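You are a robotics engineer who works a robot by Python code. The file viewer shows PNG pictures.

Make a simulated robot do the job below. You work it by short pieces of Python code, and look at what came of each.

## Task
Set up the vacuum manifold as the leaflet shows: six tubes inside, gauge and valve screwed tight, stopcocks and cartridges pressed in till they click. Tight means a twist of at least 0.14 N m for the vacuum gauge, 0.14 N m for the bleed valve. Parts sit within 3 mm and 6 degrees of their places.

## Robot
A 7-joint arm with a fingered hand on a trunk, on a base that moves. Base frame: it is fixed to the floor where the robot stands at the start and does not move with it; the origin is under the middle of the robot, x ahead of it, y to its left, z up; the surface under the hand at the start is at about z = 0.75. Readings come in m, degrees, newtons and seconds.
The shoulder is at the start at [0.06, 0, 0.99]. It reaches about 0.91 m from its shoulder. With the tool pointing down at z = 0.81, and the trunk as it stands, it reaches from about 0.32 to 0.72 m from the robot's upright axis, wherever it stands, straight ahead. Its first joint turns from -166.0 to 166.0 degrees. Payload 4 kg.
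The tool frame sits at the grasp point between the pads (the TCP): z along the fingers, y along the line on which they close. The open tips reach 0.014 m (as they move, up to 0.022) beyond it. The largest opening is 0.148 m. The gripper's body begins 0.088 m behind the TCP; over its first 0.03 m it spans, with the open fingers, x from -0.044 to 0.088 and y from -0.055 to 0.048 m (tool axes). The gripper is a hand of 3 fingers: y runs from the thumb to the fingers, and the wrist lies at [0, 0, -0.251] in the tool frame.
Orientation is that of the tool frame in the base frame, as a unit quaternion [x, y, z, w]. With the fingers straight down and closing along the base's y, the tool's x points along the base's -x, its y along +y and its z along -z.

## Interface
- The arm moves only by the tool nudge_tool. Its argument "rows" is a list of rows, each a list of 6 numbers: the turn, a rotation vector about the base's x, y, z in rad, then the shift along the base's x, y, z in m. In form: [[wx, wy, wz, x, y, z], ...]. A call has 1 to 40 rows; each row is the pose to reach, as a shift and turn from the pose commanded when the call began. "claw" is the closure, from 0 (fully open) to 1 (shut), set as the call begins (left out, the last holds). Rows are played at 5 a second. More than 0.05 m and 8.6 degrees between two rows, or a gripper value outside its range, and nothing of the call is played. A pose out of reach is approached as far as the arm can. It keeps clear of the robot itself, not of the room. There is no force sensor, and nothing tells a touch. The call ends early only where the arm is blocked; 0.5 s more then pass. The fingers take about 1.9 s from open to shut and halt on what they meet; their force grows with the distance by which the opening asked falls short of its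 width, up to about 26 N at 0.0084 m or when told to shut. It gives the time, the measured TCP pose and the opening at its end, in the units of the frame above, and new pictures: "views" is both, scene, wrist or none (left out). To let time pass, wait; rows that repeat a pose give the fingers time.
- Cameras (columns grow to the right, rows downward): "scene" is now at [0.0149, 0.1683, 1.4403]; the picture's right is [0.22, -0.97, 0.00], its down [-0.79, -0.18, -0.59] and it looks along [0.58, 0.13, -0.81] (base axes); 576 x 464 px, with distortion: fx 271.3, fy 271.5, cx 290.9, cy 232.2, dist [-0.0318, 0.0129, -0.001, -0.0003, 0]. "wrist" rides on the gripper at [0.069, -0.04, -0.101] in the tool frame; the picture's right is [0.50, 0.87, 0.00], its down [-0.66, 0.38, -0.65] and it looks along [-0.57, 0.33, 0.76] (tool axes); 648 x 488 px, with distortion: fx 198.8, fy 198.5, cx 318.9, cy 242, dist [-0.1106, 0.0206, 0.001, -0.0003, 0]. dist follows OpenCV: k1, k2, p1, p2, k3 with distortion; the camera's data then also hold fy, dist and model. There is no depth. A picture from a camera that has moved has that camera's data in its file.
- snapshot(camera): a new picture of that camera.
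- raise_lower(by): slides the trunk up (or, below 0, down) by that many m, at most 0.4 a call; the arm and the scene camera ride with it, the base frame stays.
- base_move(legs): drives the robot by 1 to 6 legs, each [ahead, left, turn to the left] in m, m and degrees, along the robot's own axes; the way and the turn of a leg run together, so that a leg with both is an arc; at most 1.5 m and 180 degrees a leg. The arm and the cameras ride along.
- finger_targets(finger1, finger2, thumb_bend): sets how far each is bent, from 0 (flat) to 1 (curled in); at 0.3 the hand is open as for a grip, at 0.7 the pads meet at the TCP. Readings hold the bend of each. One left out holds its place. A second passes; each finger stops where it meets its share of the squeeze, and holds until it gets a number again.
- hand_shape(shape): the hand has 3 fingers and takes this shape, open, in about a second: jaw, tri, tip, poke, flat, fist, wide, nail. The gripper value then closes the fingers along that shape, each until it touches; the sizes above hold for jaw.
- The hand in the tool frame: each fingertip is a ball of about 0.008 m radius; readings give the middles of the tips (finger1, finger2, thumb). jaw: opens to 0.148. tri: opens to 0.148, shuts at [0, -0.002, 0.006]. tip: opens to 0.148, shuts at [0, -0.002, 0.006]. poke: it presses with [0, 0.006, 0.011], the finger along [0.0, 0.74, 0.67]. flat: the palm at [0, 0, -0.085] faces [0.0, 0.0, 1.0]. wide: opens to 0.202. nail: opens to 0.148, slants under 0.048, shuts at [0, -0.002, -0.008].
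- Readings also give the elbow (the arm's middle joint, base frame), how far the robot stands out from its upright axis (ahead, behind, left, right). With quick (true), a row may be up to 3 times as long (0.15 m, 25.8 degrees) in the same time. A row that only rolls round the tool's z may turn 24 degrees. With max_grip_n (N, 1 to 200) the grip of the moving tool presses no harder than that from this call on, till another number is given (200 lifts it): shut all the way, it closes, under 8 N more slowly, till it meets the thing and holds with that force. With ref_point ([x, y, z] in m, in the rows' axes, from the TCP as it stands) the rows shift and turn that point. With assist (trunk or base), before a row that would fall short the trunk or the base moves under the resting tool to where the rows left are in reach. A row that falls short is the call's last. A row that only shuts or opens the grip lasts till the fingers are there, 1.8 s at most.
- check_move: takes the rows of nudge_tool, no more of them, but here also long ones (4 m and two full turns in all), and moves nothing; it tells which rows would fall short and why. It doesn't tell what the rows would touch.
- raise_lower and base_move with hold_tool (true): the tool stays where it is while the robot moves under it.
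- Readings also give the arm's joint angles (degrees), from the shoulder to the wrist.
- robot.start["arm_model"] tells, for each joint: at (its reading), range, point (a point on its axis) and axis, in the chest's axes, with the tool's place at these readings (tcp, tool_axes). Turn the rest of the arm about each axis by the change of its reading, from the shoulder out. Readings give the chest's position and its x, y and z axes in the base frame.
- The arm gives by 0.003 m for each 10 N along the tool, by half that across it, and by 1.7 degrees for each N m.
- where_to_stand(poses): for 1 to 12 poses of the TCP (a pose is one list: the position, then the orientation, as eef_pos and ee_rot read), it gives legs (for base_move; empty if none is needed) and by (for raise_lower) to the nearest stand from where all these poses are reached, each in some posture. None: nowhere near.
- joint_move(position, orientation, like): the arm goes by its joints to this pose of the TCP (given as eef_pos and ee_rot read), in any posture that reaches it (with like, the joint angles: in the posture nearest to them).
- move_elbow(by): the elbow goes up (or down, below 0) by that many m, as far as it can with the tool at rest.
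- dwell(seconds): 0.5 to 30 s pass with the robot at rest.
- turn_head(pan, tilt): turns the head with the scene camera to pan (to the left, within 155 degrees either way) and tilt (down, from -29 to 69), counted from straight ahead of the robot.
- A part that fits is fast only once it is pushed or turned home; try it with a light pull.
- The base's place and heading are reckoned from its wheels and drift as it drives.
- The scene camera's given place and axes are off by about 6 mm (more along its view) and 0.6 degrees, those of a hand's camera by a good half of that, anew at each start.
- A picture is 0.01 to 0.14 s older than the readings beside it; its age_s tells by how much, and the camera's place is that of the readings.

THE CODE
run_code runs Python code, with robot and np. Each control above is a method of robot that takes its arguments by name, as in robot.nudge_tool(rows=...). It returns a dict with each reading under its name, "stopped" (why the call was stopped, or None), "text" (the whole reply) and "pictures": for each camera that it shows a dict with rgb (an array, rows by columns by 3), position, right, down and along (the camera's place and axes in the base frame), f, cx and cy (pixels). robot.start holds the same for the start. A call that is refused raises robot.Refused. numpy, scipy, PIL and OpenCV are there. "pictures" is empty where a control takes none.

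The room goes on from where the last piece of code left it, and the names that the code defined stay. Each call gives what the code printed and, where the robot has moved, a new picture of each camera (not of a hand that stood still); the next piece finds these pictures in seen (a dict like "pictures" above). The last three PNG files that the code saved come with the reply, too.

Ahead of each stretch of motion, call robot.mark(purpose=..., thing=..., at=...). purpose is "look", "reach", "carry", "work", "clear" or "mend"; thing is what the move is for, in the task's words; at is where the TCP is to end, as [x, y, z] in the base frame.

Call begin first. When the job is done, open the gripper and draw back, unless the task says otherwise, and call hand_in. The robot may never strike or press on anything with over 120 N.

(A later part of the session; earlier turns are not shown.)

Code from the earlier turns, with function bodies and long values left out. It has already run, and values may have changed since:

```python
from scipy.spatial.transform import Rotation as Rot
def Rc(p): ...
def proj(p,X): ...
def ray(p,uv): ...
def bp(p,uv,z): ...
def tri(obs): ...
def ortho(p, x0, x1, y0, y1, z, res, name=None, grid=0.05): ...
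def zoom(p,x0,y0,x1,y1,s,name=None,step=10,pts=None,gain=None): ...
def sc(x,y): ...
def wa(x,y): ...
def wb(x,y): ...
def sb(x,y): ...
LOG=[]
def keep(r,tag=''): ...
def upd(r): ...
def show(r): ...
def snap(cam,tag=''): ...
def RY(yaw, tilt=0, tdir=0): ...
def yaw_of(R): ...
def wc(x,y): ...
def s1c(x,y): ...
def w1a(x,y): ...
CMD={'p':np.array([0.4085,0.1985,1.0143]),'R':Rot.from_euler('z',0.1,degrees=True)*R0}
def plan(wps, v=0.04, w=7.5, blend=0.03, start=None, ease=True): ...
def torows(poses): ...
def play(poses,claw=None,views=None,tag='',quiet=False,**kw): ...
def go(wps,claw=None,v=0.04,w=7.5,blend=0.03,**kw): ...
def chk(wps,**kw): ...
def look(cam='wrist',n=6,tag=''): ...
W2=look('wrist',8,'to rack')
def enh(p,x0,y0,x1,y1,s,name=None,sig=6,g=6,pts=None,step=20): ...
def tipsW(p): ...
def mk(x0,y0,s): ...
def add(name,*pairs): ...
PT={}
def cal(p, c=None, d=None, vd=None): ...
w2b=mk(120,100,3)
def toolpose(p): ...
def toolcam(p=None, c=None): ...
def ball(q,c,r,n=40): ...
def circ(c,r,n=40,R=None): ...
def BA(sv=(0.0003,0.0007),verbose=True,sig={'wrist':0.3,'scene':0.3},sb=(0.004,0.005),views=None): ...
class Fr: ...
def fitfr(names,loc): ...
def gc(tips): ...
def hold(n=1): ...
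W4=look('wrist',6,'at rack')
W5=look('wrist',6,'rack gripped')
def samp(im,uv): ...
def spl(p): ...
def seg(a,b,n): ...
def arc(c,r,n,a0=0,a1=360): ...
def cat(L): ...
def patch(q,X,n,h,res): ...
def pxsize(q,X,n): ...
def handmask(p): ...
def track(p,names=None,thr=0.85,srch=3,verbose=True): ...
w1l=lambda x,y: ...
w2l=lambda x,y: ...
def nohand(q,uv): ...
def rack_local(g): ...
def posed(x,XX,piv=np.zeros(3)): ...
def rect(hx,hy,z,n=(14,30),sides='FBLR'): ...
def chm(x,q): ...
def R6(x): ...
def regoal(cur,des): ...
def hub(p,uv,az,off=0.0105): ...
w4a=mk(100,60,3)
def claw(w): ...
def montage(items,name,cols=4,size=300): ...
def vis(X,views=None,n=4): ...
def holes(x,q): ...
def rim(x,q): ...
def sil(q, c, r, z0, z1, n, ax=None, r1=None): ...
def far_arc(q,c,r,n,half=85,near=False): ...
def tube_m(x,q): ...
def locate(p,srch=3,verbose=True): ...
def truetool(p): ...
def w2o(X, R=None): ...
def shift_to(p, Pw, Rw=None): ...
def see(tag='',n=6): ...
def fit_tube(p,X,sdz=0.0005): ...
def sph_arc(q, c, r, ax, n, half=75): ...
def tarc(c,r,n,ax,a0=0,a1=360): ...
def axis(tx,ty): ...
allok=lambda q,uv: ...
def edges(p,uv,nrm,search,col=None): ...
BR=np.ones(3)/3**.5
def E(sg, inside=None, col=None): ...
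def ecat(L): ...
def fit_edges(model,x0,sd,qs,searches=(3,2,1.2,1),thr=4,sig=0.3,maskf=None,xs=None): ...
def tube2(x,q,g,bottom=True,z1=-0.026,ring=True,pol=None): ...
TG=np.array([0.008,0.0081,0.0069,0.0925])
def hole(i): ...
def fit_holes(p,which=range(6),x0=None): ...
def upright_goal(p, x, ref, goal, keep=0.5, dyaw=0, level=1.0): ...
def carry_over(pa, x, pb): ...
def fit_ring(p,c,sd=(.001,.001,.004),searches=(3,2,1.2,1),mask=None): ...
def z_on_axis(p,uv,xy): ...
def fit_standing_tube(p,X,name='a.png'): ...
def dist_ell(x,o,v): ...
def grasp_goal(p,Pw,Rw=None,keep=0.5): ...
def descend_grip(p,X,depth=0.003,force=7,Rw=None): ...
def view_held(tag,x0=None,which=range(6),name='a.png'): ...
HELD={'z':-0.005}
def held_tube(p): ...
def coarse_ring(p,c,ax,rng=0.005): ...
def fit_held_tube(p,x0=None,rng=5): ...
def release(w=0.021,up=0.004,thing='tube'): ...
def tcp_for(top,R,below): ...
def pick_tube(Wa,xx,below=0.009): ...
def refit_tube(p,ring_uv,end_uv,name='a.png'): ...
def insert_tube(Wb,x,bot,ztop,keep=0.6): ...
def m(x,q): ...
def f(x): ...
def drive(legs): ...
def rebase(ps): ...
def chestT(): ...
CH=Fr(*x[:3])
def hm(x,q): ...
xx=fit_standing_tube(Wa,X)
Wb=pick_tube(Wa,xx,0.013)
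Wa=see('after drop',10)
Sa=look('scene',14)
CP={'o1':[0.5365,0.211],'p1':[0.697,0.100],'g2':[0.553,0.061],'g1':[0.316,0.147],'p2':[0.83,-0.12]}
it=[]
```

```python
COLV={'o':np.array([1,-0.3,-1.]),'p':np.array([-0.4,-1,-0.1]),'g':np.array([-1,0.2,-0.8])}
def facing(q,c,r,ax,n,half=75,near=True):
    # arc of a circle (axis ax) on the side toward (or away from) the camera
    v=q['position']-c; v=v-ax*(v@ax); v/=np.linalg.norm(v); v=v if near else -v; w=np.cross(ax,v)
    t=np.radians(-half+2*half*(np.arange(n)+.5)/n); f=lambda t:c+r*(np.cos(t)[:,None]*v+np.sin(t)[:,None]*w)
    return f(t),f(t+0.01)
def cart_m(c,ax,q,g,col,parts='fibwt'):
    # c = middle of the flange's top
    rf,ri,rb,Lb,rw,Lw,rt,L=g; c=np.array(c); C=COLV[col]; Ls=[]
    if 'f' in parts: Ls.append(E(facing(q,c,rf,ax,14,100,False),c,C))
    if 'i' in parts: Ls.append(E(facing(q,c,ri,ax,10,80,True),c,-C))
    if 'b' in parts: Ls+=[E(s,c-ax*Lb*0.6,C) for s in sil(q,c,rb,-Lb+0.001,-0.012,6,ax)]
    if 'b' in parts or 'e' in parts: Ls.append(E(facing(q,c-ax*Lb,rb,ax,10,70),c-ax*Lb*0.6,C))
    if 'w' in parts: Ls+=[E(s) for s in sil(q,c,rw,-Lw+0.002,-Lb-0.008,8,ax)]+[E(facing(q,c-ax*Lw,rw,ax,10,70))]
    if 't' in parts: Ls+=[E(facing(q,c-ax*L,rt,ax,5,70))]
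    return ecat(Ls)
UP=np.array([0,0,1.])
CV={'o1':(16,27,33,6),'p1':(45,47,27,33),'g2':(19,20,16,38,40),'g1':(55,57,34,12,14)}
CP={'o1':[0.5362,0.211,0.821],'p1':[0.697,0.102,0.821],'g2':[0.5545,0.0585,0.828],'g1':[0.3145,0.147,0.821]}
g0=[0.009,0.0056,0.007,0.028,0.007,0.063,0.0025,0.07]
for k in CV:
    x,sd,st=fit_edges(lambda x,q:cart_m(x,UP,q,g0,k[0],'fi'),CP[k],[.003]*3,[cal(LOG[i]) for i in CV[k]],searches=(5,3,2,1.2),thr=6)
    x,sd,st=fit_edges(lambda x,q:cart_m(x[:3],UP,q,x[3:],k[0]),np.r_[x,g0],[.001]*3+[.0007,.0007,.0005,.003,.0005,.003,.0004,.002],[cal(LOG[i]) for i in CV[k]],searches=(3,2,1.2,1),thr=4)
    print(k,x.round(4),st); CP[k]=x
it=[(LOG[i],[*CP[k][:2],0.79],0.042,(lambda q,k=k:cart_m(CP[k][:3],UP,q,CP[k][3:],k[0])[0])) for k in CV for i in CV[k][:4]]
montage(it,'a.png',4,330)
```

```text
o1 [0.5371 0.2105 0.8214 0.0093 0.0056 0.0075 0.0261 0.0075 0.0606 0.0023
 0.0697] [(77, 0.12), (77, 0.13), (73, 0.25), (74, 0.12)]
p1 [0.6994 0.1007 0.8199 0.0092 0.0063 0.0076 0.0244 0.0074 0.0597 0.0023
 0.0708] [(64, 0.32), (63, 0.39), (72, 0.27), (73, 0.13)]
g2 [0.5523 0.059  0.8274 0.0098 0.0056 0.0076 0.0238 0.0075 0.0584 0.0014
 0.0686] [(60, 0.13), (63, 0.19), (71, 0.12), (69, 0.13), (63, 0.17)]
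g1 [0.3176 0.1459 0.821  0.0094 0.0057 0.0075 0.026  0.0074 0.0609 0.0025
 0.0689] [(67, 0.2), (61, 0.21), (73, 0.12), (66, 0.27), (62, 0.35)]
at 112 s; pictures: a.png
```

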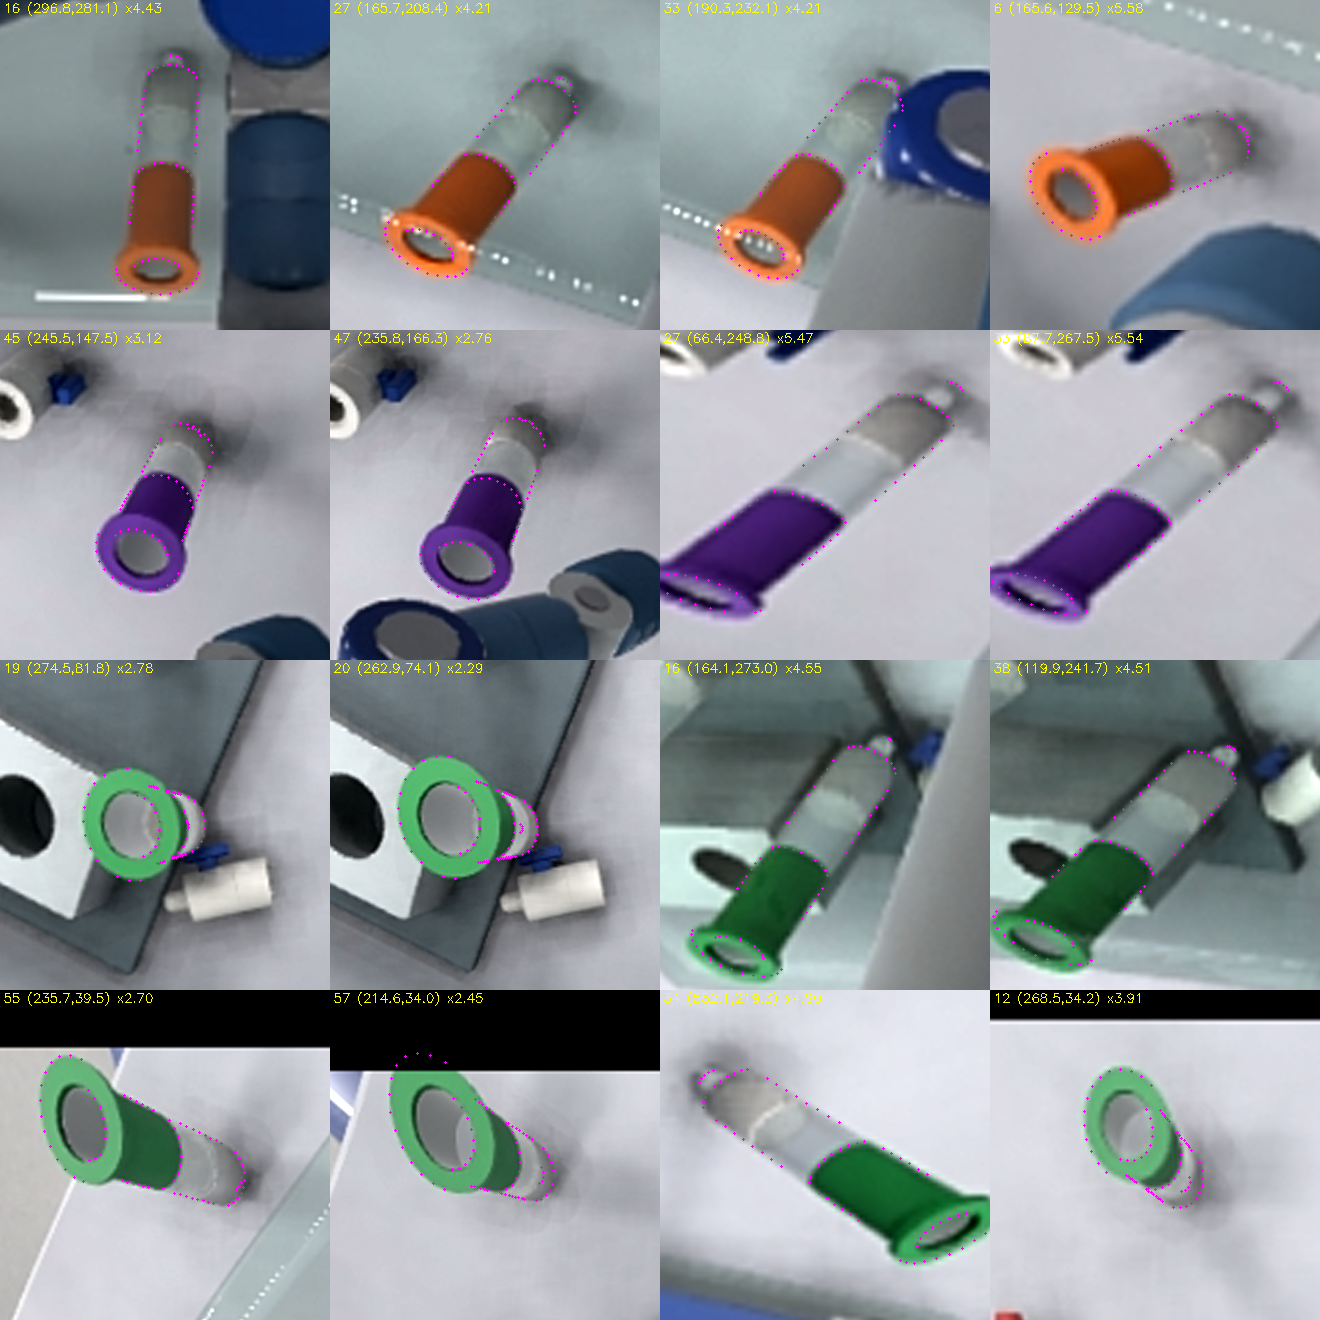

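```python
CG=np.array([0.0094,0.0057,0.0075,0.026,0.0075,0.061,0.0024,0.0695])
FT={}
for nm,p,th,f1 in [('open',W2,[w2b(136,344),w2b(177,197)],[w2b(1103,345),w2b(1044,197)]),('half',W4,[w4a(257,467),w4a(457,410)],[w4a(1076,469),w4a(917,380)]),('shut',W5,[w4a(387,491),w4a(566,455)],[w4a(938,501),w4a(793,434)])]:
    T=np.array(p['tips']); FT[nm]=(np.r_[-T[2,1],hub(p,th[1],-90),hub(p,th[0],-90)],np.r_[np.hypot(*T[0,:2]),hub(p,f1[1],30),hub(p,f1[0],30)]); print(nm,FT[nm])
def finger_pts(s,k):
    A=np.array([FT[n][0 if k==2 else 1] for n in('shut','half','open')]); v=[np.polyval(np.polyfit(A[:,0],A[:,j],2),s) for j in range(1,5)]
    az=np.radians((30,150,-90)[k]); d=np.array([np.cos(az),np.sin(az),0]); z=np.array([0,0,1.])
    return [d*s+z*0.0058,d*v[0]+z*v[1],d*v[2]+z*v[3],d*0.037+z*-0.098]
def hand_spheres(s):
    S=[];N=[]
    for k in range(3):
        P=finger_pts(s[k],k)
        for (a,b),(ra,rb),nm in zip(zip(P[:-1],P[1:]),((0.0085,0.0105),(0.0105,0.0115),(0.0115,0.013)),('tip','mid','prox')):
            for t in np.linspace(0,1,6): S.append([*(a+(b-a)*t),ra+(rb-ra)*t]); N.append(('f1','f2','th')[k]+nm)
    for z in(-0.102,-0.125,-0.15):
        for a in np.radians(np.arange(0,360,20)): S.append([0.037*np.cos(a),0.037*np.sin(a),z,0.015]); N.append('palm')
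    for z in np.arange(-0.17,-0.27,-0.02): S.append([0,0,z,0.05]); N.append('wrist')
    S+=[[0.073,-0.042,-0.108,0.02],[0.055,-0.032,-0.125,0.015]]; N+=['cam','cam']
    return np.array(S),np.array(N)
def sd_box(F,c,h): 
    def f(X):
        q=np.abs(F.l(X)-c)-h; return np.linalg.norm(np.maximum(q,0),axis=1)+np.minimum(q.max(1),0)
    return f
def sd_cyl(xy,r,z0,z1):
    def f(X):
        q=np.c_[np.linalg.norm(X[:,:2]-xy,axis=1)-r,np.abs(X[:,2]-(z0+z1)/2)-(z1-z0)/2]; return np.linalg.norm(np.maximum(q,0),axis=1)+np.minimum(q.max(1),0)
    return f
def sd_cap(a,b,r):
    a=np.array(a);b=np.array(b)
    def f(X):
        t=np.clip((X-a)@(b-a)/((b-a)@(b-a)),0,1); return np.linalg.norm(X-a-t[:,None]*(b-a),axis=1)-r
    return f
OB={}
def clear(p,R,s,skip=(),n=4,pr=True):
    if np.isscalar(s): s=[s]*3
    S,N=hand_spheres(s); X=R.apply(S[:,:3])+p; out=[]
    for k,f in OB.items():
        if k in skip: continue
        d=f(X)-S[:,3]; i=d.argmin(); out.append((round(float(d[i])*1000,1),k,str(N[i])))
    out.sort()
    if pr: print(out[:n])
    return out
# tray frame from the rings
TF=fitfr(['ringA1','ringA4','ringA6','ringB1','ringB2','ringB3','ringB4','ringB6'],[[0,0],[0,-0.138],[0,-0.23],[0.065,0],[0.065,-0.046],[0.065,-0.092],[0.065,-0.138],[0.065,-0.23]])
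print(TF.c,TF.yaw,[(n,TF.l(PT[n]).round(4).tolist()) for n in PT if n.startswith(('ring','th'))])
q=cal(LOG[40]); zoom(LOG[40],240,20,540,250,4.4,'a.png',20)
q=cal(LOG[60]); zoom(LOG[60],170,0,560,240,3.4,'b.png',20);
```

```text
open (array([ 0.0828,  0.0773, -0.0198,  0.0658, -0.0495]), array([ 0.08134199,  0.0772    , -0.0203    ,  0.0666    , -0.0505    ]))
half (array([ 0.0361,  0.0441, -0.0185,  0.0607, -0.0464]), array([ 0.03608462,  0.0509    , -0.015     ,  0.0593    , -0.0462    ]))
shut (array([ 0.0142,  0.0257, -0.0173,  0.0469, -0.0418]), array([ 0.01192686,  0.0299    , -0.0142    ,  0.0442    , -0.0424    ]))
[0.43790748 0.00923196 0.        ] 8.378312815104744 [('ringA1', [0.0003, 0.0001, 0.7687]), ('ringB1', [0.0645, -0.0005, 0.7687]), ('ringB2', [0.0652, -0.0462, 0.769]), ('ringB3', [0.065, -0.092, 0.7692]), ('ringB4', [0.065, -0.1377, 0.7694]), ('ringB6', [0.0647, -0.2295, 0.7693]), ('ringA4', [0.0002, -0.1381, 0.7691]), ('ringA6', [0.0002, -0.2301, 0.7688]), ('th1', [0.1344, -0.0004, 0.7944]), ('th2', [0.1347, -0.0463, 0.7943]), ('th3', [0.1351, -0.0922, 0.7942]), ('th4', [0.135, -0.1383, 0.7943])]
at 112 s; pictures: a.png, b.png
```

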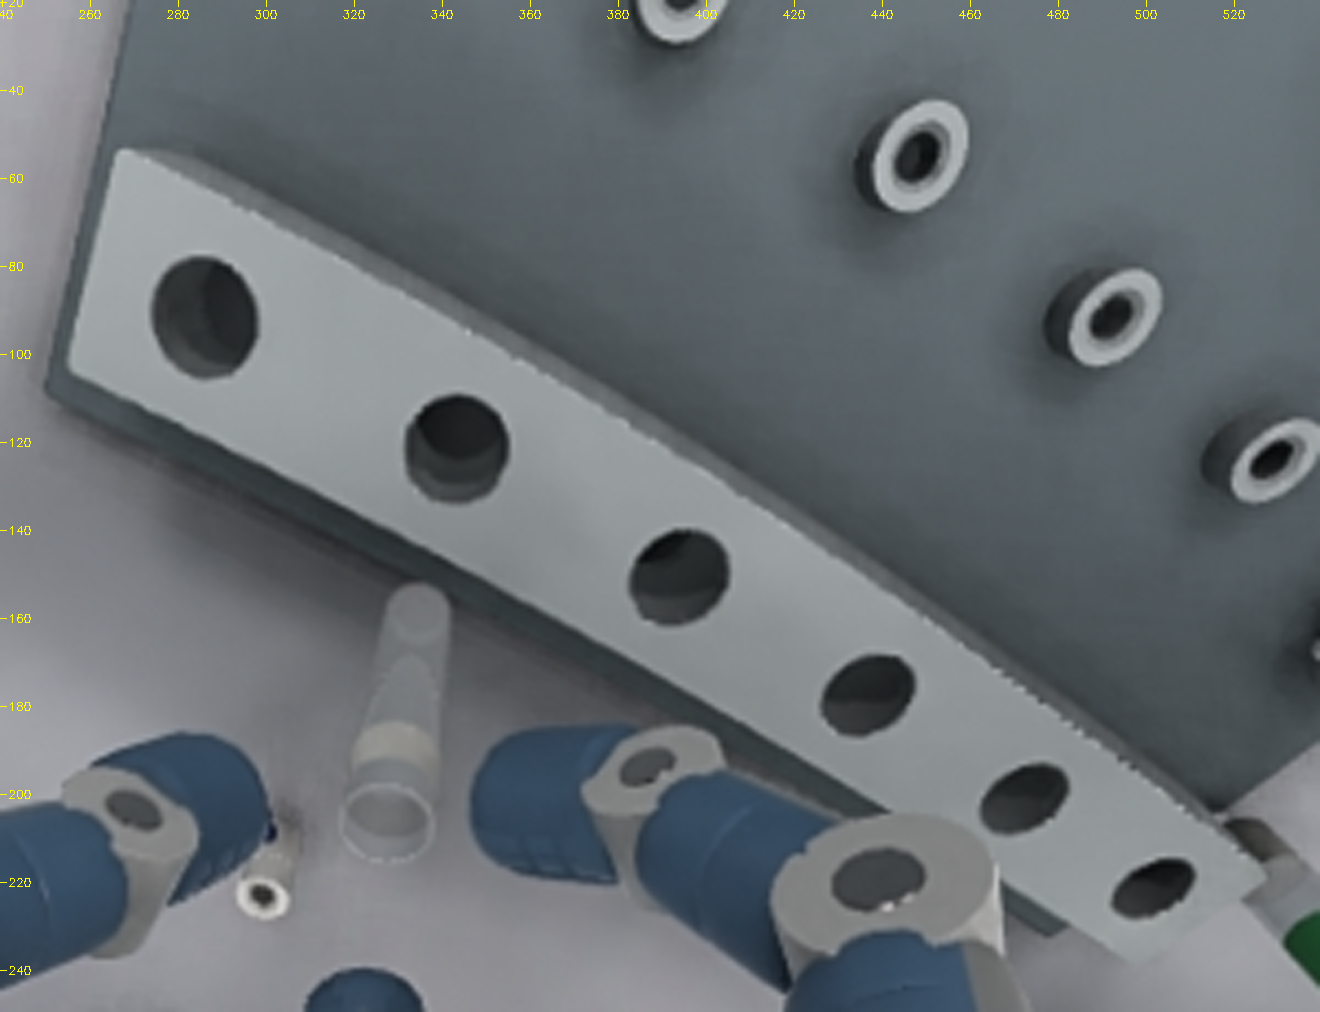

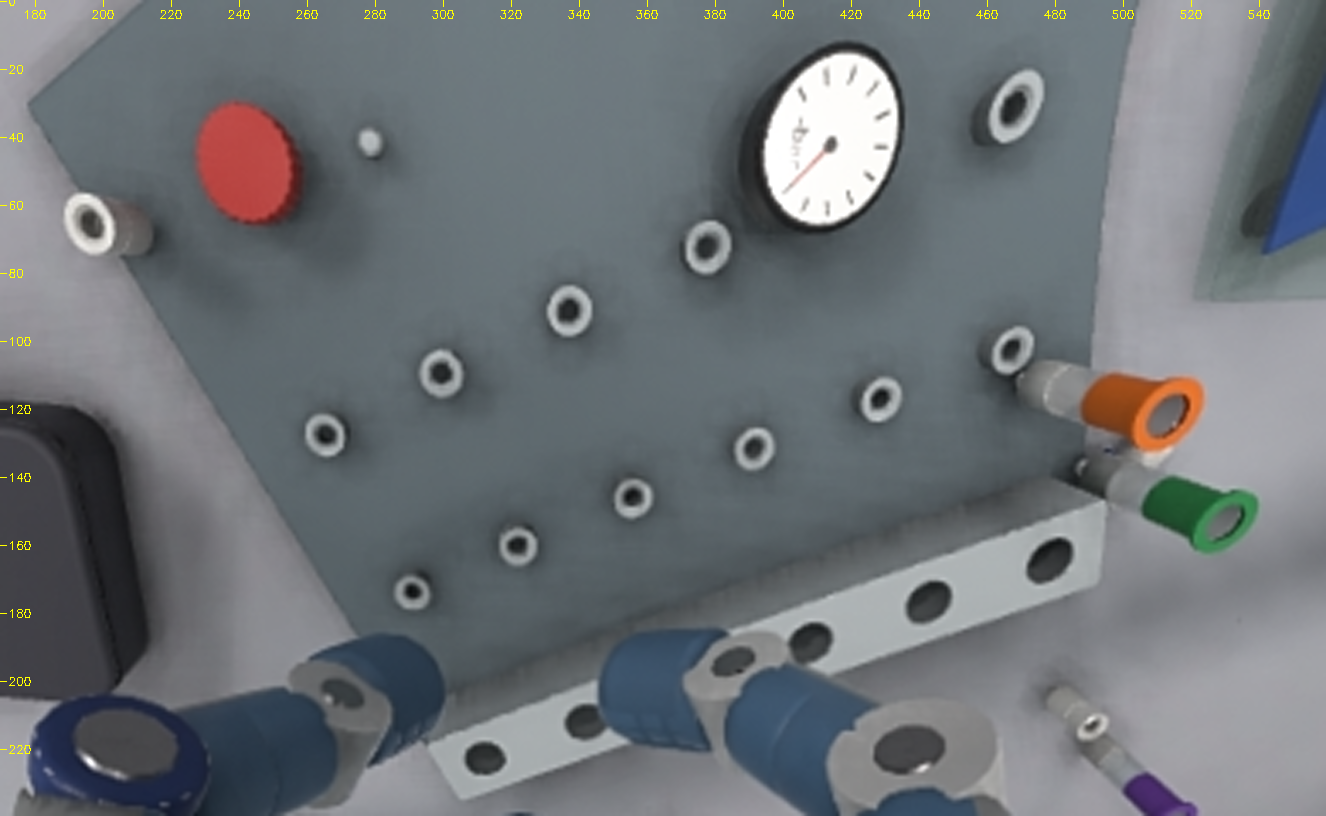

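```python
a40=mk(240,20,4.4); a60=mk(170,0,3.4)
print(TF.l(bp(cal(LOG[40]),[a40(117,150),a40(67,368),a40(1266,878),a40(1130,962)],0.7943)).round(4))
print(TF.l(bp(cal(LOG[60]),[a60(1105,501),a60(1099,579),a60(463,799),a60(429,743)],0.7943)).round(4))
print('mat',TF.l(bp(cal(LOG[60]),[a60(29,104),a60(1134,0),a60(1093,300)],0.7585)).round(4),TF.l(bp(cal(LOG[40]),[a40(46,390),a40(1050,938)],0.7585)).round(4))
Wl=LOG[65];Sl=LOG[66]; ql=cal(Wl); qs=cal(Sl); a65=mk(185,125,9); a66=mk(290,175,9)
def hax(az,el): return np.array([np.cos(np.radians(az))*np.cos(np.radians(el)),np.sin(np.radians(az))*np.cos(np.radians(el)),np.sin(np.radians(el))])
def ltube(x,q):
    ax=hax(x[3],x[4]); c=np.array(x[:3]); cb=c-ax*(TG[3]-TG[0])
    return ecat([E(s,c-ax*0.05,BR) for s in sil(q,c,0.008,-0.083,-0.035 if q['cam']=='wrist' else -0.005,14,ax)]+[E(sph_arc(q,cb,0.008,ax,8),cb,BR)])
x,sd,st=fit_edges(ltube,[0.479,0.079,0.7665,145,0],[.003,.003,.001,3,1.5],[ql,qs],searches=(2.5,2,1.2,1),thr=3); print('tube',x.round(4),st); LT=x
x,sd,st=fit_edges(lambda x,q:cart_m(x[:3],hax(x[3],x[4]),q,CG,'o','fbw'),[0.44,0.053,0.767,165,0],[.003,.003,.001,3,2],[ql,qs],searches=(2.5,2,1.2,1),thr=3); print('orange',x.round(4),st); LO=x
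zoom(Wl,185,125,305,245,8,'a.png',10,gain=True,pts=proj(ql,np.r_[ltube(LT,ql)[0],cart_m(LO[:3],hax(*LO[3:]),ql,CG,'o')[0]]))
zoom(Sl,300,210,350,275,14,'b.png',10,pts=proj(qs,np.r_[ltube(LT,qs)[0],cart_m(LO[:3],hax(*LO[3:]),qs,CG,'o')[0],circ(CP['g2'][:3],0.0094,12)]))
a20=mk(215,30,10); q20=cal(LOG[20])
print('lying stopcock',bp(q20,[a20(945,693),a20(607,768),a20(505,790),a20(925,595),a20(963,792),a20(775,555),a20(580,605),a20(690,625)],0.7585).round(4))
```

```text
[[ 0.1196 -0.25    0.7943]
 [ 0.1522 -0.2498  0.7943]
 [ 0.1198  0.0188  0.7943]
 [ 0.1521  0.0166  0.7943]]
[[ 0.1192  0.0186  0.7943]
 [ 0.1504  0.0195  0.7943]
 [ 0.1518 -0.2485  0.7943]
 [ 0.1187 -0.2481  0.7943]]
mat [[-0.1178 -0.2637  0.7585]
 [-0.0066  0.0331  0.7585]
 [ 0.0628  0.0336  0.7585]] [[ 0.1692 -0.2644  0.7585]
 [ 0.1699  0.0341  0.7585]]
tube [ 4.793000e-01  8.140000e-02  7.665000e-01  1.414206e+02 -1.049600e+00] [(36, 0.38), (36, 0.37)]
orange [4.430000e-01 5.460000e-02 7.678000e-01 1.622116e+02 4.148000e-01] [(62, 0.13), (62, 0.13)]
lying stopcock [[0.549  0.0885 0.7585]
 [0.5686 0.071  0.7585]
 [0.5746 0.0654 0.7585]
 [0.5447 0.0835 0.7585]
 [0.5535 0.0936 0.7585]
 [0.5492 0.0733 0.7585]
 [0.5605 0.0636 0.7585]
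 [0.5568 0.0708 0.7585]]
at 112 s; pictures: a.png, b.png
```

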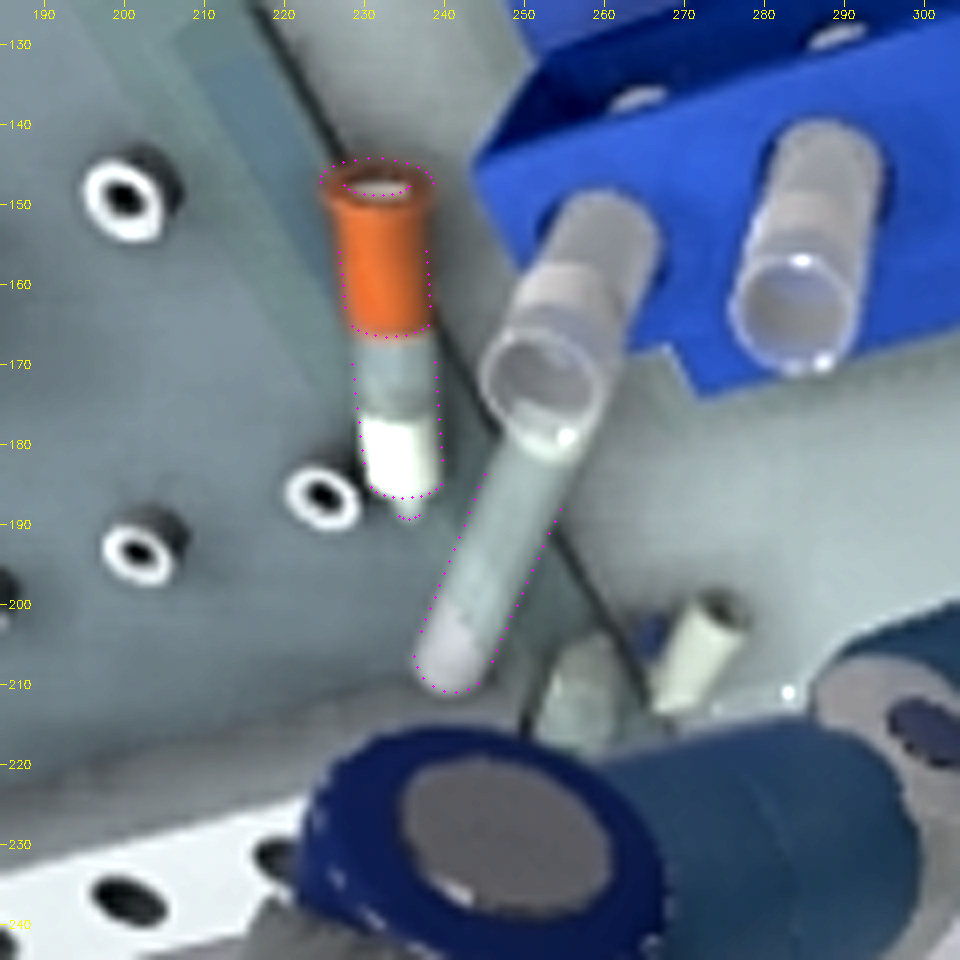

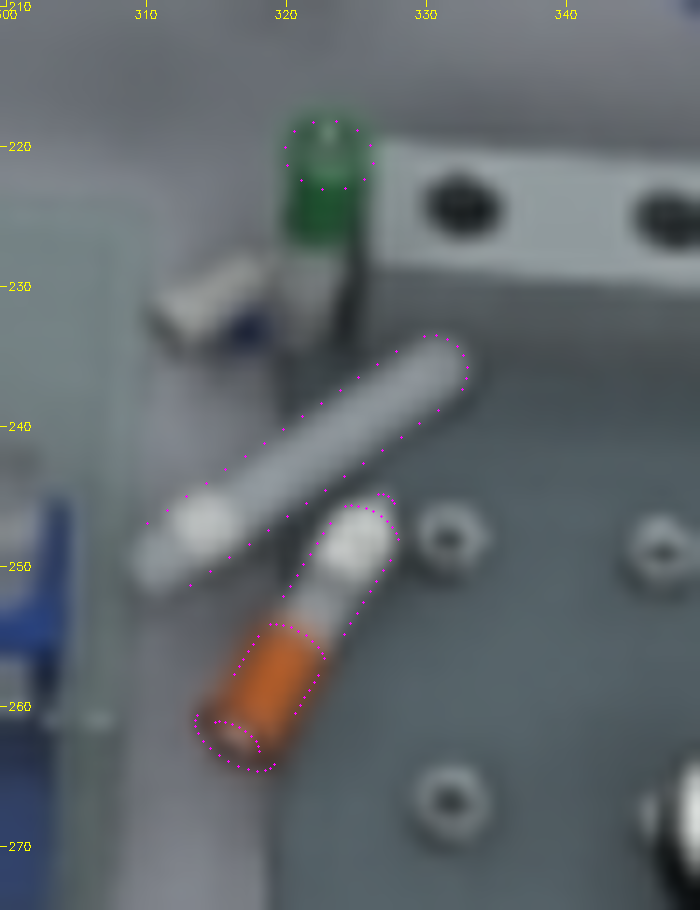

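```python
ZTAB=0.751; ZMAT=0.7585
OB['table']=lambda X:X[:,2]-ZTAB
OB['tray']=sd_box(TF,[0.026,-0.115,0.75],[0.144,0.149,0.0085])
OB['block']=sd_box(TF,[0.1355,-0.115,0.76],[0.0165,0.134,0.0343])
def chamber_walls():
    fs=[sd_box(CH,[sx*0.0565,0,0.80],[0.004,0.135,0.0625]) for sx in(1,-1)]+[sd_box(CH,[0,sy*0.131,0.80],[0.0605,0.004,0.0625]) for sy in(1,-1)]
    return lambda X:np.min([f(X) for f in fs],0)
OB['chamber']=chamber_walls()
def ring(row,i): return TF.w([0.065*(row=='B'),-0.046*(i-1),0.769])
for row in 'AB':
    for i in range(1,7): OB['ring%s%d'%(row,i)]=sd_cyl(ring(row,i)[:2],0.0065,0.75,0.769)
OB['gauge']=sd_cyl(PT['gauge'][:2],0.021,0.75,0.793)
OB['orange2']=sd_cap(LO[:3]-hax(*LO[3:])*0.005,LO[:3]-hax(*LO[3:])*0.055,0.008); OB['orange2tip']=sd_cap(LO[:3]-hax(*LO[3:])*0.06,LO[:3]-hax(*LO[3:])*0.068,0.0025)
OB['lyingSC']=sd_cap([0.552,0.086,0.7585],[0.566,0.073,0.7585],0.008)
OB['t6']=sd_cap(LT[:3]-hax(*LT[3:5])*0.006,LT[:3]-hax(*LT[3:5])*0.085,0.008)
for k in('o1','p1','g1','g2'): OB[k]=sd_cyl(CP[k][:2].copy(),0.0095,0.75,CP[k][2])
FAZ=(30,150,-90)
def pinch_pose(P,d,lean,third=2,s=0.0156,roll=0):
    # pinch point P on an axis; d: horizontal/any unit vector along the part toward the third finger's side;
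    # lean: wrist leans away from d (third finger rises) by this many degrees
    d=np.array(d,float); d=d/np.linalg.norm(d); n=np.cross(UP,d); n/=np.linalg.norm(n); u=np.cross(d,n)
    u=Rot.from_rotvec(d*np.radians(roll)).apply(u)
    l=np.radians(lean); z=-u*np.cos(l)+d*np.sin(l); t=d*np.cos(l)+u*np.sin(l)
    a=np.radians(FAZ[third]); tl=np.array([np.cos(a),np.sin(a),0]); A=np.array([tl,np.cross([0,0,1],tl),[0,0,1]]).T; B=np.array([t,np.cross(z,t),z]).T
    R=Rot.from_matrix(B@A.T); return np.array(P)-R.apply(-tl*s*0.5+[0,0,0.0058]),R
res=[]; am=hax(*LT[3:5])
for l in np.arange(0.03,0.075,0.004):
    P=LT[:3]-am*l+[0,0,0.0012]
    for sg in(1,-1):
        for lean in range(-20,50,5):
            for third in(2,):
                for s3 in(0.02,0.03,0.045,0.06,0.08):
                    p,R=pinch_pose(P,am*sg,lean,third); s=[0.0225]*3; s[third]=s3
                    o=clear(p,R,s,skip=('g2','tray','t6'),pr=False); S,N=hand_spheres(s); m_=np.char.startswith(N,('f1','f2','th')[third]); dt=(OB['t6'](R.apply(S[m_,:3])+p)-S[m_,3]).min()*1000; dm=(OB['tray'](R.apply(S[m_,:3])+p)-S[m_,3]).min()*1000
                    res.append((round(min(o[0][0],dt,dm+2),1),round(l,3),sg,lean,s3,o[:3],round(dt,1)))
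res.sort(key=lambda r:-r[0])
for r_ in res[:14]: print(r_)
```

```text
(-1.1, np.float64(0.062), 1, 20, 0.045, [(-1.1, 'block', 'f1mid'), (1.4, 'chamber', 'thmid'), (1.4, 'ringB1', 'f2tip')], np.float64(2.8))
(-1.6, np.float64(0.058), 1, 20, 0.045, [(-1.6, 'orange2tip', 'f2tip'), (-1.5, 'chamber', 'thmid'), (-1.0, 'ringB1', 'f2tip')], np.float64(2.8))
(-1.8, np.float64(0.058), 1, 25, 0.03, [(-1.8, 'orange2tip', 'f2tip'), (-1.0, 'ringB1', 'f2tip'), (-0.7, 'block', 'f1mid')], np.float64(0.7))
(-1.8, np.float64(0.058), 1, 25, 0.045, [(-1.8, 'orange2tip', 'f2tip'), (-1.0, 'ringB1', 'f2tip'), (-0.7, 'block', 'f1mid')], np.float64(7.0))
(-2.1, np.float64(0.066), 1, 15, 0.045, [(-2.1, 'block', 'f1mid'), (-0.2, 'chamber', 'thmid'), (4.2, 'ringB1', 'f2tip')], np.float64(-1.6))
(np.float64(-2.4), np.float64(0.058), 1, 20, 0.03, [(-1.6, 'orange2tip', 'f2tip'), (-1.0, 'ringB1', 'f2tip'), (1.8, 'block', 'f1mid')], np.float64(-2.4))
(np.float64(-2.4), np.float64(0.062), 1, 20, 0.03, [(-1.1, 'block', 'f1mid'), (1.4, 'ringB1', 'f2tip'), (2.4, 'orange2tip', 'f2tip')], np.float64(-2.4))
(-2.9, np.float64(0.074), -1, 10, 0.08, [(-2.9, 'block', 'thtip'), (-0.2, 'ringB1', 'f1tip'), (2.3, 'chamber', 'palm')], np.float64(59.1))
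(-3.0, np.float64(0.058), 1, 30, 0.02, [(-3.0, 'block', 'f1mid'), (-1.9, 'orange2tip', 'f2tip'), (-1.0, 'ringB1', 'f2tip')], np.float64(-1.4))
(-3.0, np.float64(0.058), 1, 30, 0.03, [(-3.0, 'block', 'f1mid'), (-1.9, 'orange2tip', 'f2tip'), (-1.0, 'ringB1', 'f2tip')], np.float64(3.6))
(-3.0, np.float64(0.058), 1, 30, 0.045, [(-3.0, 'block', 'f1mid'), (-1.9, 'orange2tip', 'f2tip'), (-1.0, 'ringB1', 'f2tip')], np.float64(11.1))
(-3.2, np.float64(0.062), 1, 15, 0.045, [(-3.2, 'chamber', 'thmid'), (0.8, 'block', 'f1mid'), (1.3, 'ringB1', 'f2tip')], np.float64(-1.6))
(-3.2, np.float64(0.074), -1, 5, 0.08, [(-3.2, 'block', 'thtip'), (0.6, 'ringB1', 'f1tip'), (6.2, 'orange2tip', 'f1tip')], np.float64(58.6))
(-3.5, np.float64(0.062), 1, 25, 0.03, [(-3.5, 'block', 'f1mid'), (1.4, 'ringB1', 'f2tip'), (2.2, 'orange2tip', 'f2tip')], np.float64(0.7))
at 112 s; pictures: none, as the robot has not moved
```

```python
from scipy.optimize import minimize
_HS={}
def eval_pinch(P,d,lean,roll,third,s3,rp,tgt,skip,open_=0.004,dyaw=0,full=False):
    sc=(rp+0.0055)/0.866; so=(rp+0.008+open_)/0.866
    d2=Rot.from_euler('z',dyaw,degrees=True).apply(d)
    p,R=pinch_pose(P,d2,lean,third,sc,roll); s=[so]*3; s[third]=s3
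    S,N=hand_spheres(s); X=R.apply(S[:,:3])+p; m_=np.char.startswith(N,('f1','f2','th')[third]); out=[]
    for k,f in OB.items():
        if k in skip: continue
        dd=f(X)-S[:,3]
        if k==tgt: dd=np.where(m_,dd,1)
        if k in('tray','table'): dd=dd+0.003
        i=dd.argmin(); out.append((round(float(dd[i])*1000,2),k,str(N[i])))
    out.sort(); return (out,p,R) if full else out[0][0]
near=lambda:[k for k in OB if k.startswith('ring') and k not in('ringA1','ringB1','ringB2')]+['o1','p1','g1','gauge']
for third in(0,1,2):
    best=None
    for x0 in([0.062,20,0,0.045,0],[0.06,15,-10,0.05,0],[0.064,25,10,0.04,0]):
        f=lambda x:-eval_pinch(LT[:3]-am*x[0]/1000+[0,0,0.0012],am,x[1],np.clip(x[2],-12,12),third,x[3]/1000,0.008,'t6',near()+['g2'],0.003,np.clip(x[4],-10,10))
        r=minimize(f,[x0[0]*1000,x0[1],x0[2],x0[3]*1000,x0[4]],method='Nelder-Mead',options={'maxfev':300,'initial_simplex':np.array([x0[0]*1000,x0[1],x0[2],x0[3]*1000,x0[4]])+np.r_[np.zeros((1,5)),np.eye(5)*4]})
        if best is None or r.fun<best.fun: best=r
    x=best.x; print(third,x.round(1),eval_pinch(LT[:3]-am*x[0]/1000+[0,0,0.0012],am,x[1],np.clip(x[2],-12,12),third,x[3]/1000,0.008,'t6',near()+['g2'],0.003,np.clip(x[4],-10,10),True)[0][:6])
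```

```text
0 [61.8 19.6  0.  44.5 12.1] [(3.85, 'tray', 'f2tip'), (4.13, 't6', 'f1tip'), (4.84, 'ringB1', 'thtip'), (5.21, 'orange2tip', 'thtip'), (6.47, 'chamber', 'f1tip'), (6.55, 'block', 'f2mid')]
1 [61.3 17.8 -0.  48.1 10.5] [(3.94, 'chamber', 'f2tip'), (3.94, 'tray', 'f1tip'), (3.95, 't6', 'f2tip'), (4.5, 'ringB1', 'f1tip'), (4.6, 'block', 'thtip'), (4.71, 'orange2tip', 'f1tip')]
2 [63.1 18.9 -0.  45.4 14.3] [(3.91, 'tray', 'f2tip'), (3.94, 't6', 'thtip'), (5.59, 'ringB1', 'f2tip'), (5.81, 'block', 'f1mid'), (6.5, 'orange2tip', 'f2tip'), (7.88, 'chamber', 'thmid')]
at 112 s; pictures: none, as the robot has not moved
```

```python
X=CP['g2'][:3].copy(); R=RY(-58); G=tcp_for(X,R,0.011)
clear(G,R,0.024,skip=('g2',))
robot.mark(purpose='mend',thing='green cartridge',at=w2o(G).tolist())
Go,Ro=w2o(G,R)
r=go([(Go+[-0.02,0.02,0.09],Ro),(Go+[0,0,0.032],Ro,0.02)],claw=claw(0.034),max_grip_n=200,blend=0.02)
Wa=see('over g2',8)
def fit_standing_cart(p,X,col,name='a.png',sdz=0.0007):
    q=cal(p)
    x,sd,st=fit_edges(lambda x,q:cart_m(x,UP,q,CG,col,'fib'),X,[.003,.003,sdz],[q],searches=(4,2.5,1.2,1),thr=5)
    x,sd,st=fit_edges(lambda x,q:cart_m(x,UP,q,CG,col,'fibw'),X,[.003,.003,sdz],[q],searches=(1.2,1),thr=3,xs=x)
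    tp,tR=truetool(p); print('cart',x.round(4),st,'in tool',(tR.inv().apply(x-tp)*1000).round(1),'err',((w2o(tp)-p['cmd'][0])*1000).round(1))
    uv=proj(q,x-[0,0,0.03])[0]; zoom(p,uv[0]-45,uv[1]-45,uv[0]+45,uv[1]+55,7,name,20,pts=proj(q,cart_m(x,UP,q,CG,col,'fibw')[0])); return x
xx=fit_standing_cart(Wa,X,'g')
q=cal(Wa); zoom(Wa,220,90,420,240,6,'b.png',20,pts=proj(q,np.r_[ltube(LT,q)[0],cart_m(LO[:3],hax(*LO[3:]),q,CG,'o')[0]]));
```

```text
[(13.1, 'block', 'f2tip'), (32.0, 't6', 'thtip'), (36.6, 'chamber', 'f1tip'), (40.9, 'lyingSC', 'f1tip')]
t 113.7 cmd [0.5537 0.0598 0.8537] err mm [2.1 1.4 0. ] deg [-0.36  0.07  0.22] w 0.0334 J [-27.8, 32.5, -8.1, 91.7, 4.9, 56.3, -14.2] chest z 0.9901
view 67 pts 7 med 0.42 [-0.8 -0.4 -0.3] [ 0.03 -0.   -0.02]
cart [0.5529 0.059  0.8277] [(71, 0.24)] in tool [-0.3 -2.7 25.9] err [ 2.6  1.9 -0.1]
at 114 s; pictures: scene, wrist, a.png, b.png
```

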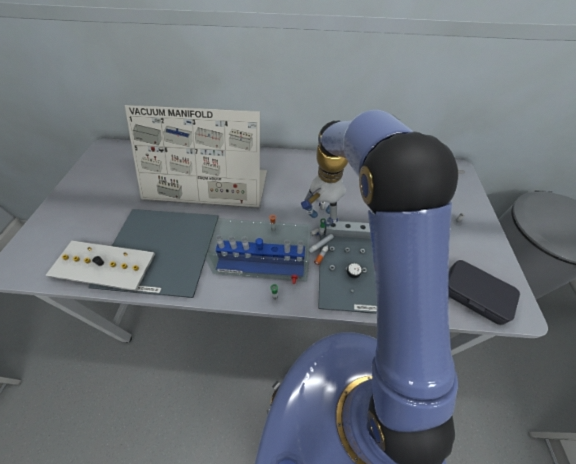

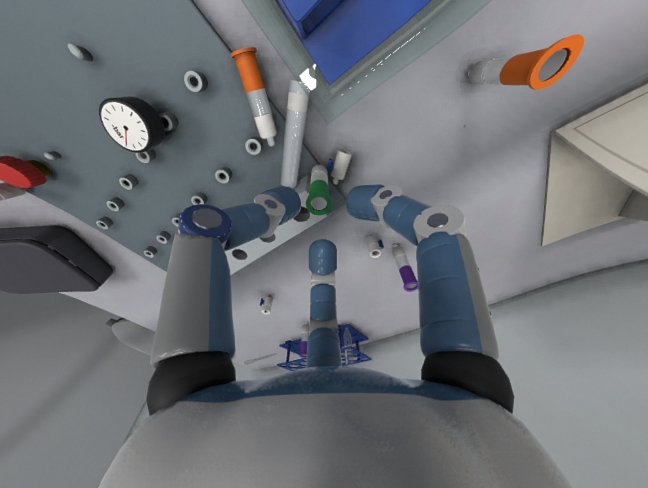

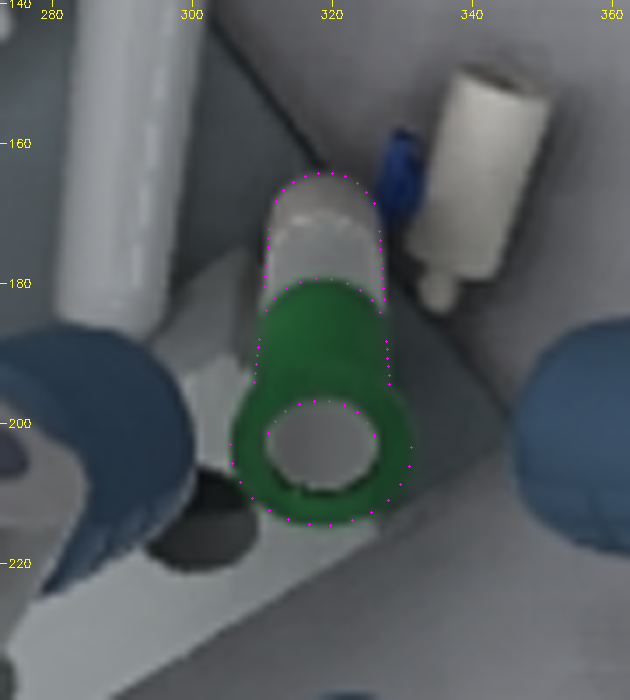

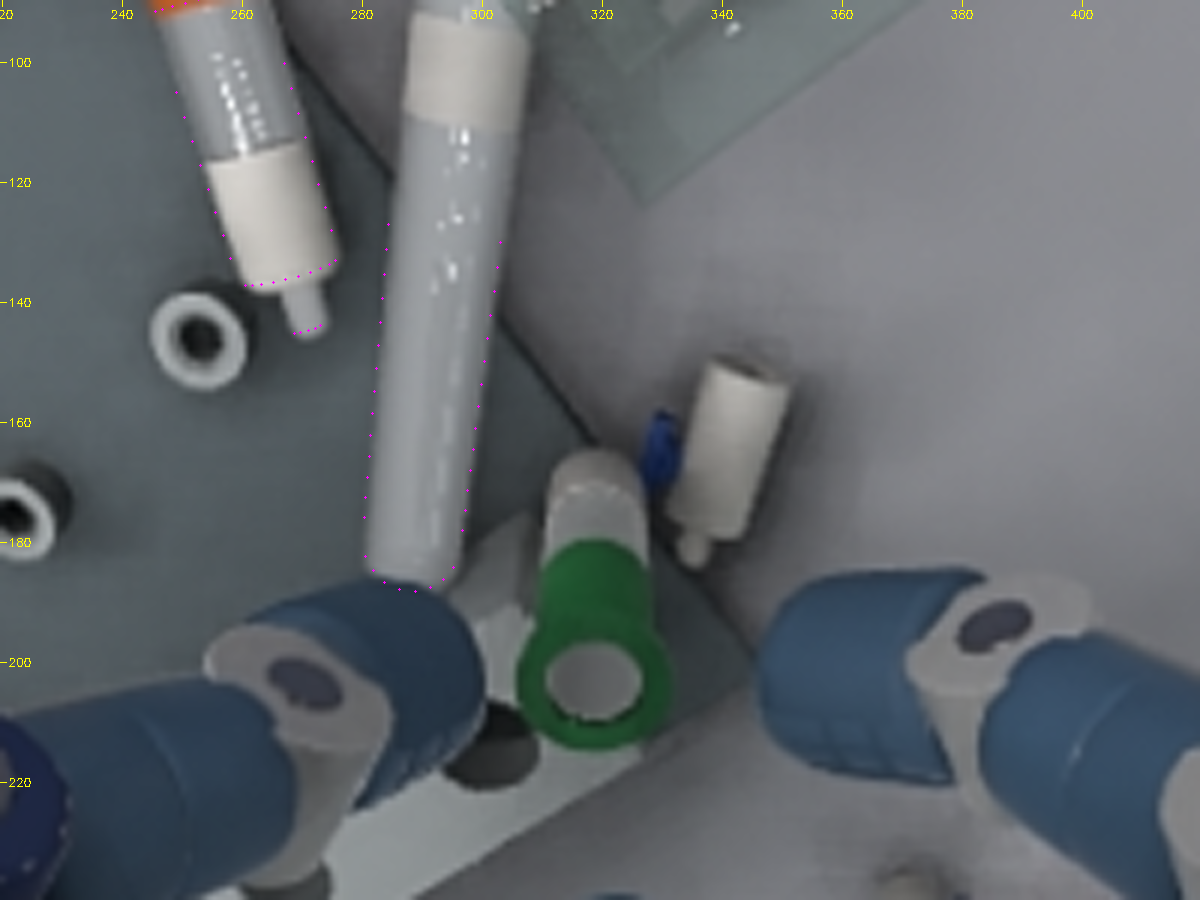

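```python
def rebook(d,p=None):
    CMD['p']=CMD['p']+d
    if p is not None: p['cmd']=(CMD['p'].copy(),CMD['R'])
rebook(np.array([0.0012,0.0005,0]),Wa)
def pick_standing(Wa,xx,fitf,below,w,tol=0.0018,Rw=None):
    tR=truetool(Wa)[1] if Rw is None else Rw
    pc,R=grasp_goal(Wa,tcp_for(xx,tR,below),Rw,keep=0.3)
    go([(pc+UP*0.02,R),(pc,R)],v=0.012,blend=0.005)
    for it in range(3):
        Wb=see('at part',4); x2=fitf(Wb,xx); tp,tR=truetool(Wb); m=tR.inv().apply(x2[:3]-[0,0,below]-tp); print('axis at tips',(m*1000).round(1))
        if np.hypot(*m[:2])<tol: break
        if it==2 or np.hypot(*m[:2])>0.006: print('OFF CENTRE, not closed'); return None,x2
        pc,R=grasp_goal(Wb,tcp_for(x2[:3],tR,below),None,keep=0.9); play([(pc,R)])
    r=play(hold(1),claw=claw(w),max_grip_n=200); print(r['fingertips'],gc(r['fingertips']))
    HELD['z']=tR.inv().apply(x2[:3]-tp)[2]; HELD['ax']=tR.inv().apply([0,0,1]); return Wb,x2
Wb,x2=pick_standing(Wa,xx,lambda p,X:fit_standing_cart(p,X[:3],'g','b.png'),0.011,0.008)
Wc=see('g2 gripped',6); zoom(Wc,270,150,380,270,7,'a.png',20);
```

```text
t 114.9 cmd [0.5539 0.0595 0.822 ] err mm [ 0.3 -1.5 -1.7] deg [-0.31 -0.09  0.22] w 0.0334 J [-27.3, 34.8, -7.7, 94.1, 5.2, 51.5, -14.6] chest z 0.9901
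view 68 pts 7 med 0.44 [ 0.2 -0.1  0.1] [ 0.03 -0.03 -0.  ]
cart [0.5532 0.0589 0.8275] [(71, 0.24)] in tool [ 1.   0.1 -6.2] err [ 1.1 -0.7 -0.7]
axis at tips [1.1 0.2 4.8]
t 116.2 cmd [0.5539 0.0595 0.822 ] err mm [ 0.4 -1.4 -1.8] deg [-0.31 -0.09  0.22] w 0.0109 J [-27.3, 34.9, -7.7, 94.0, 5.2, 51.5, -14.6] chest z 0.9901
[[0.0108, 0.0063, 0.0062], [-0.0094, 0.006, 0.0055], [-0.0001, -0.0125, 0.005]] (array([ 0.00079818, -0.00046091]), np.float64(0.012072544188468915))
view 69 pts 7 med 0.31 [ 0.1 -0.2 -0.2] [ 0.03 -0.01  0.02]
at 116 s; pictures: scene, wrist, b.png, a.png
```

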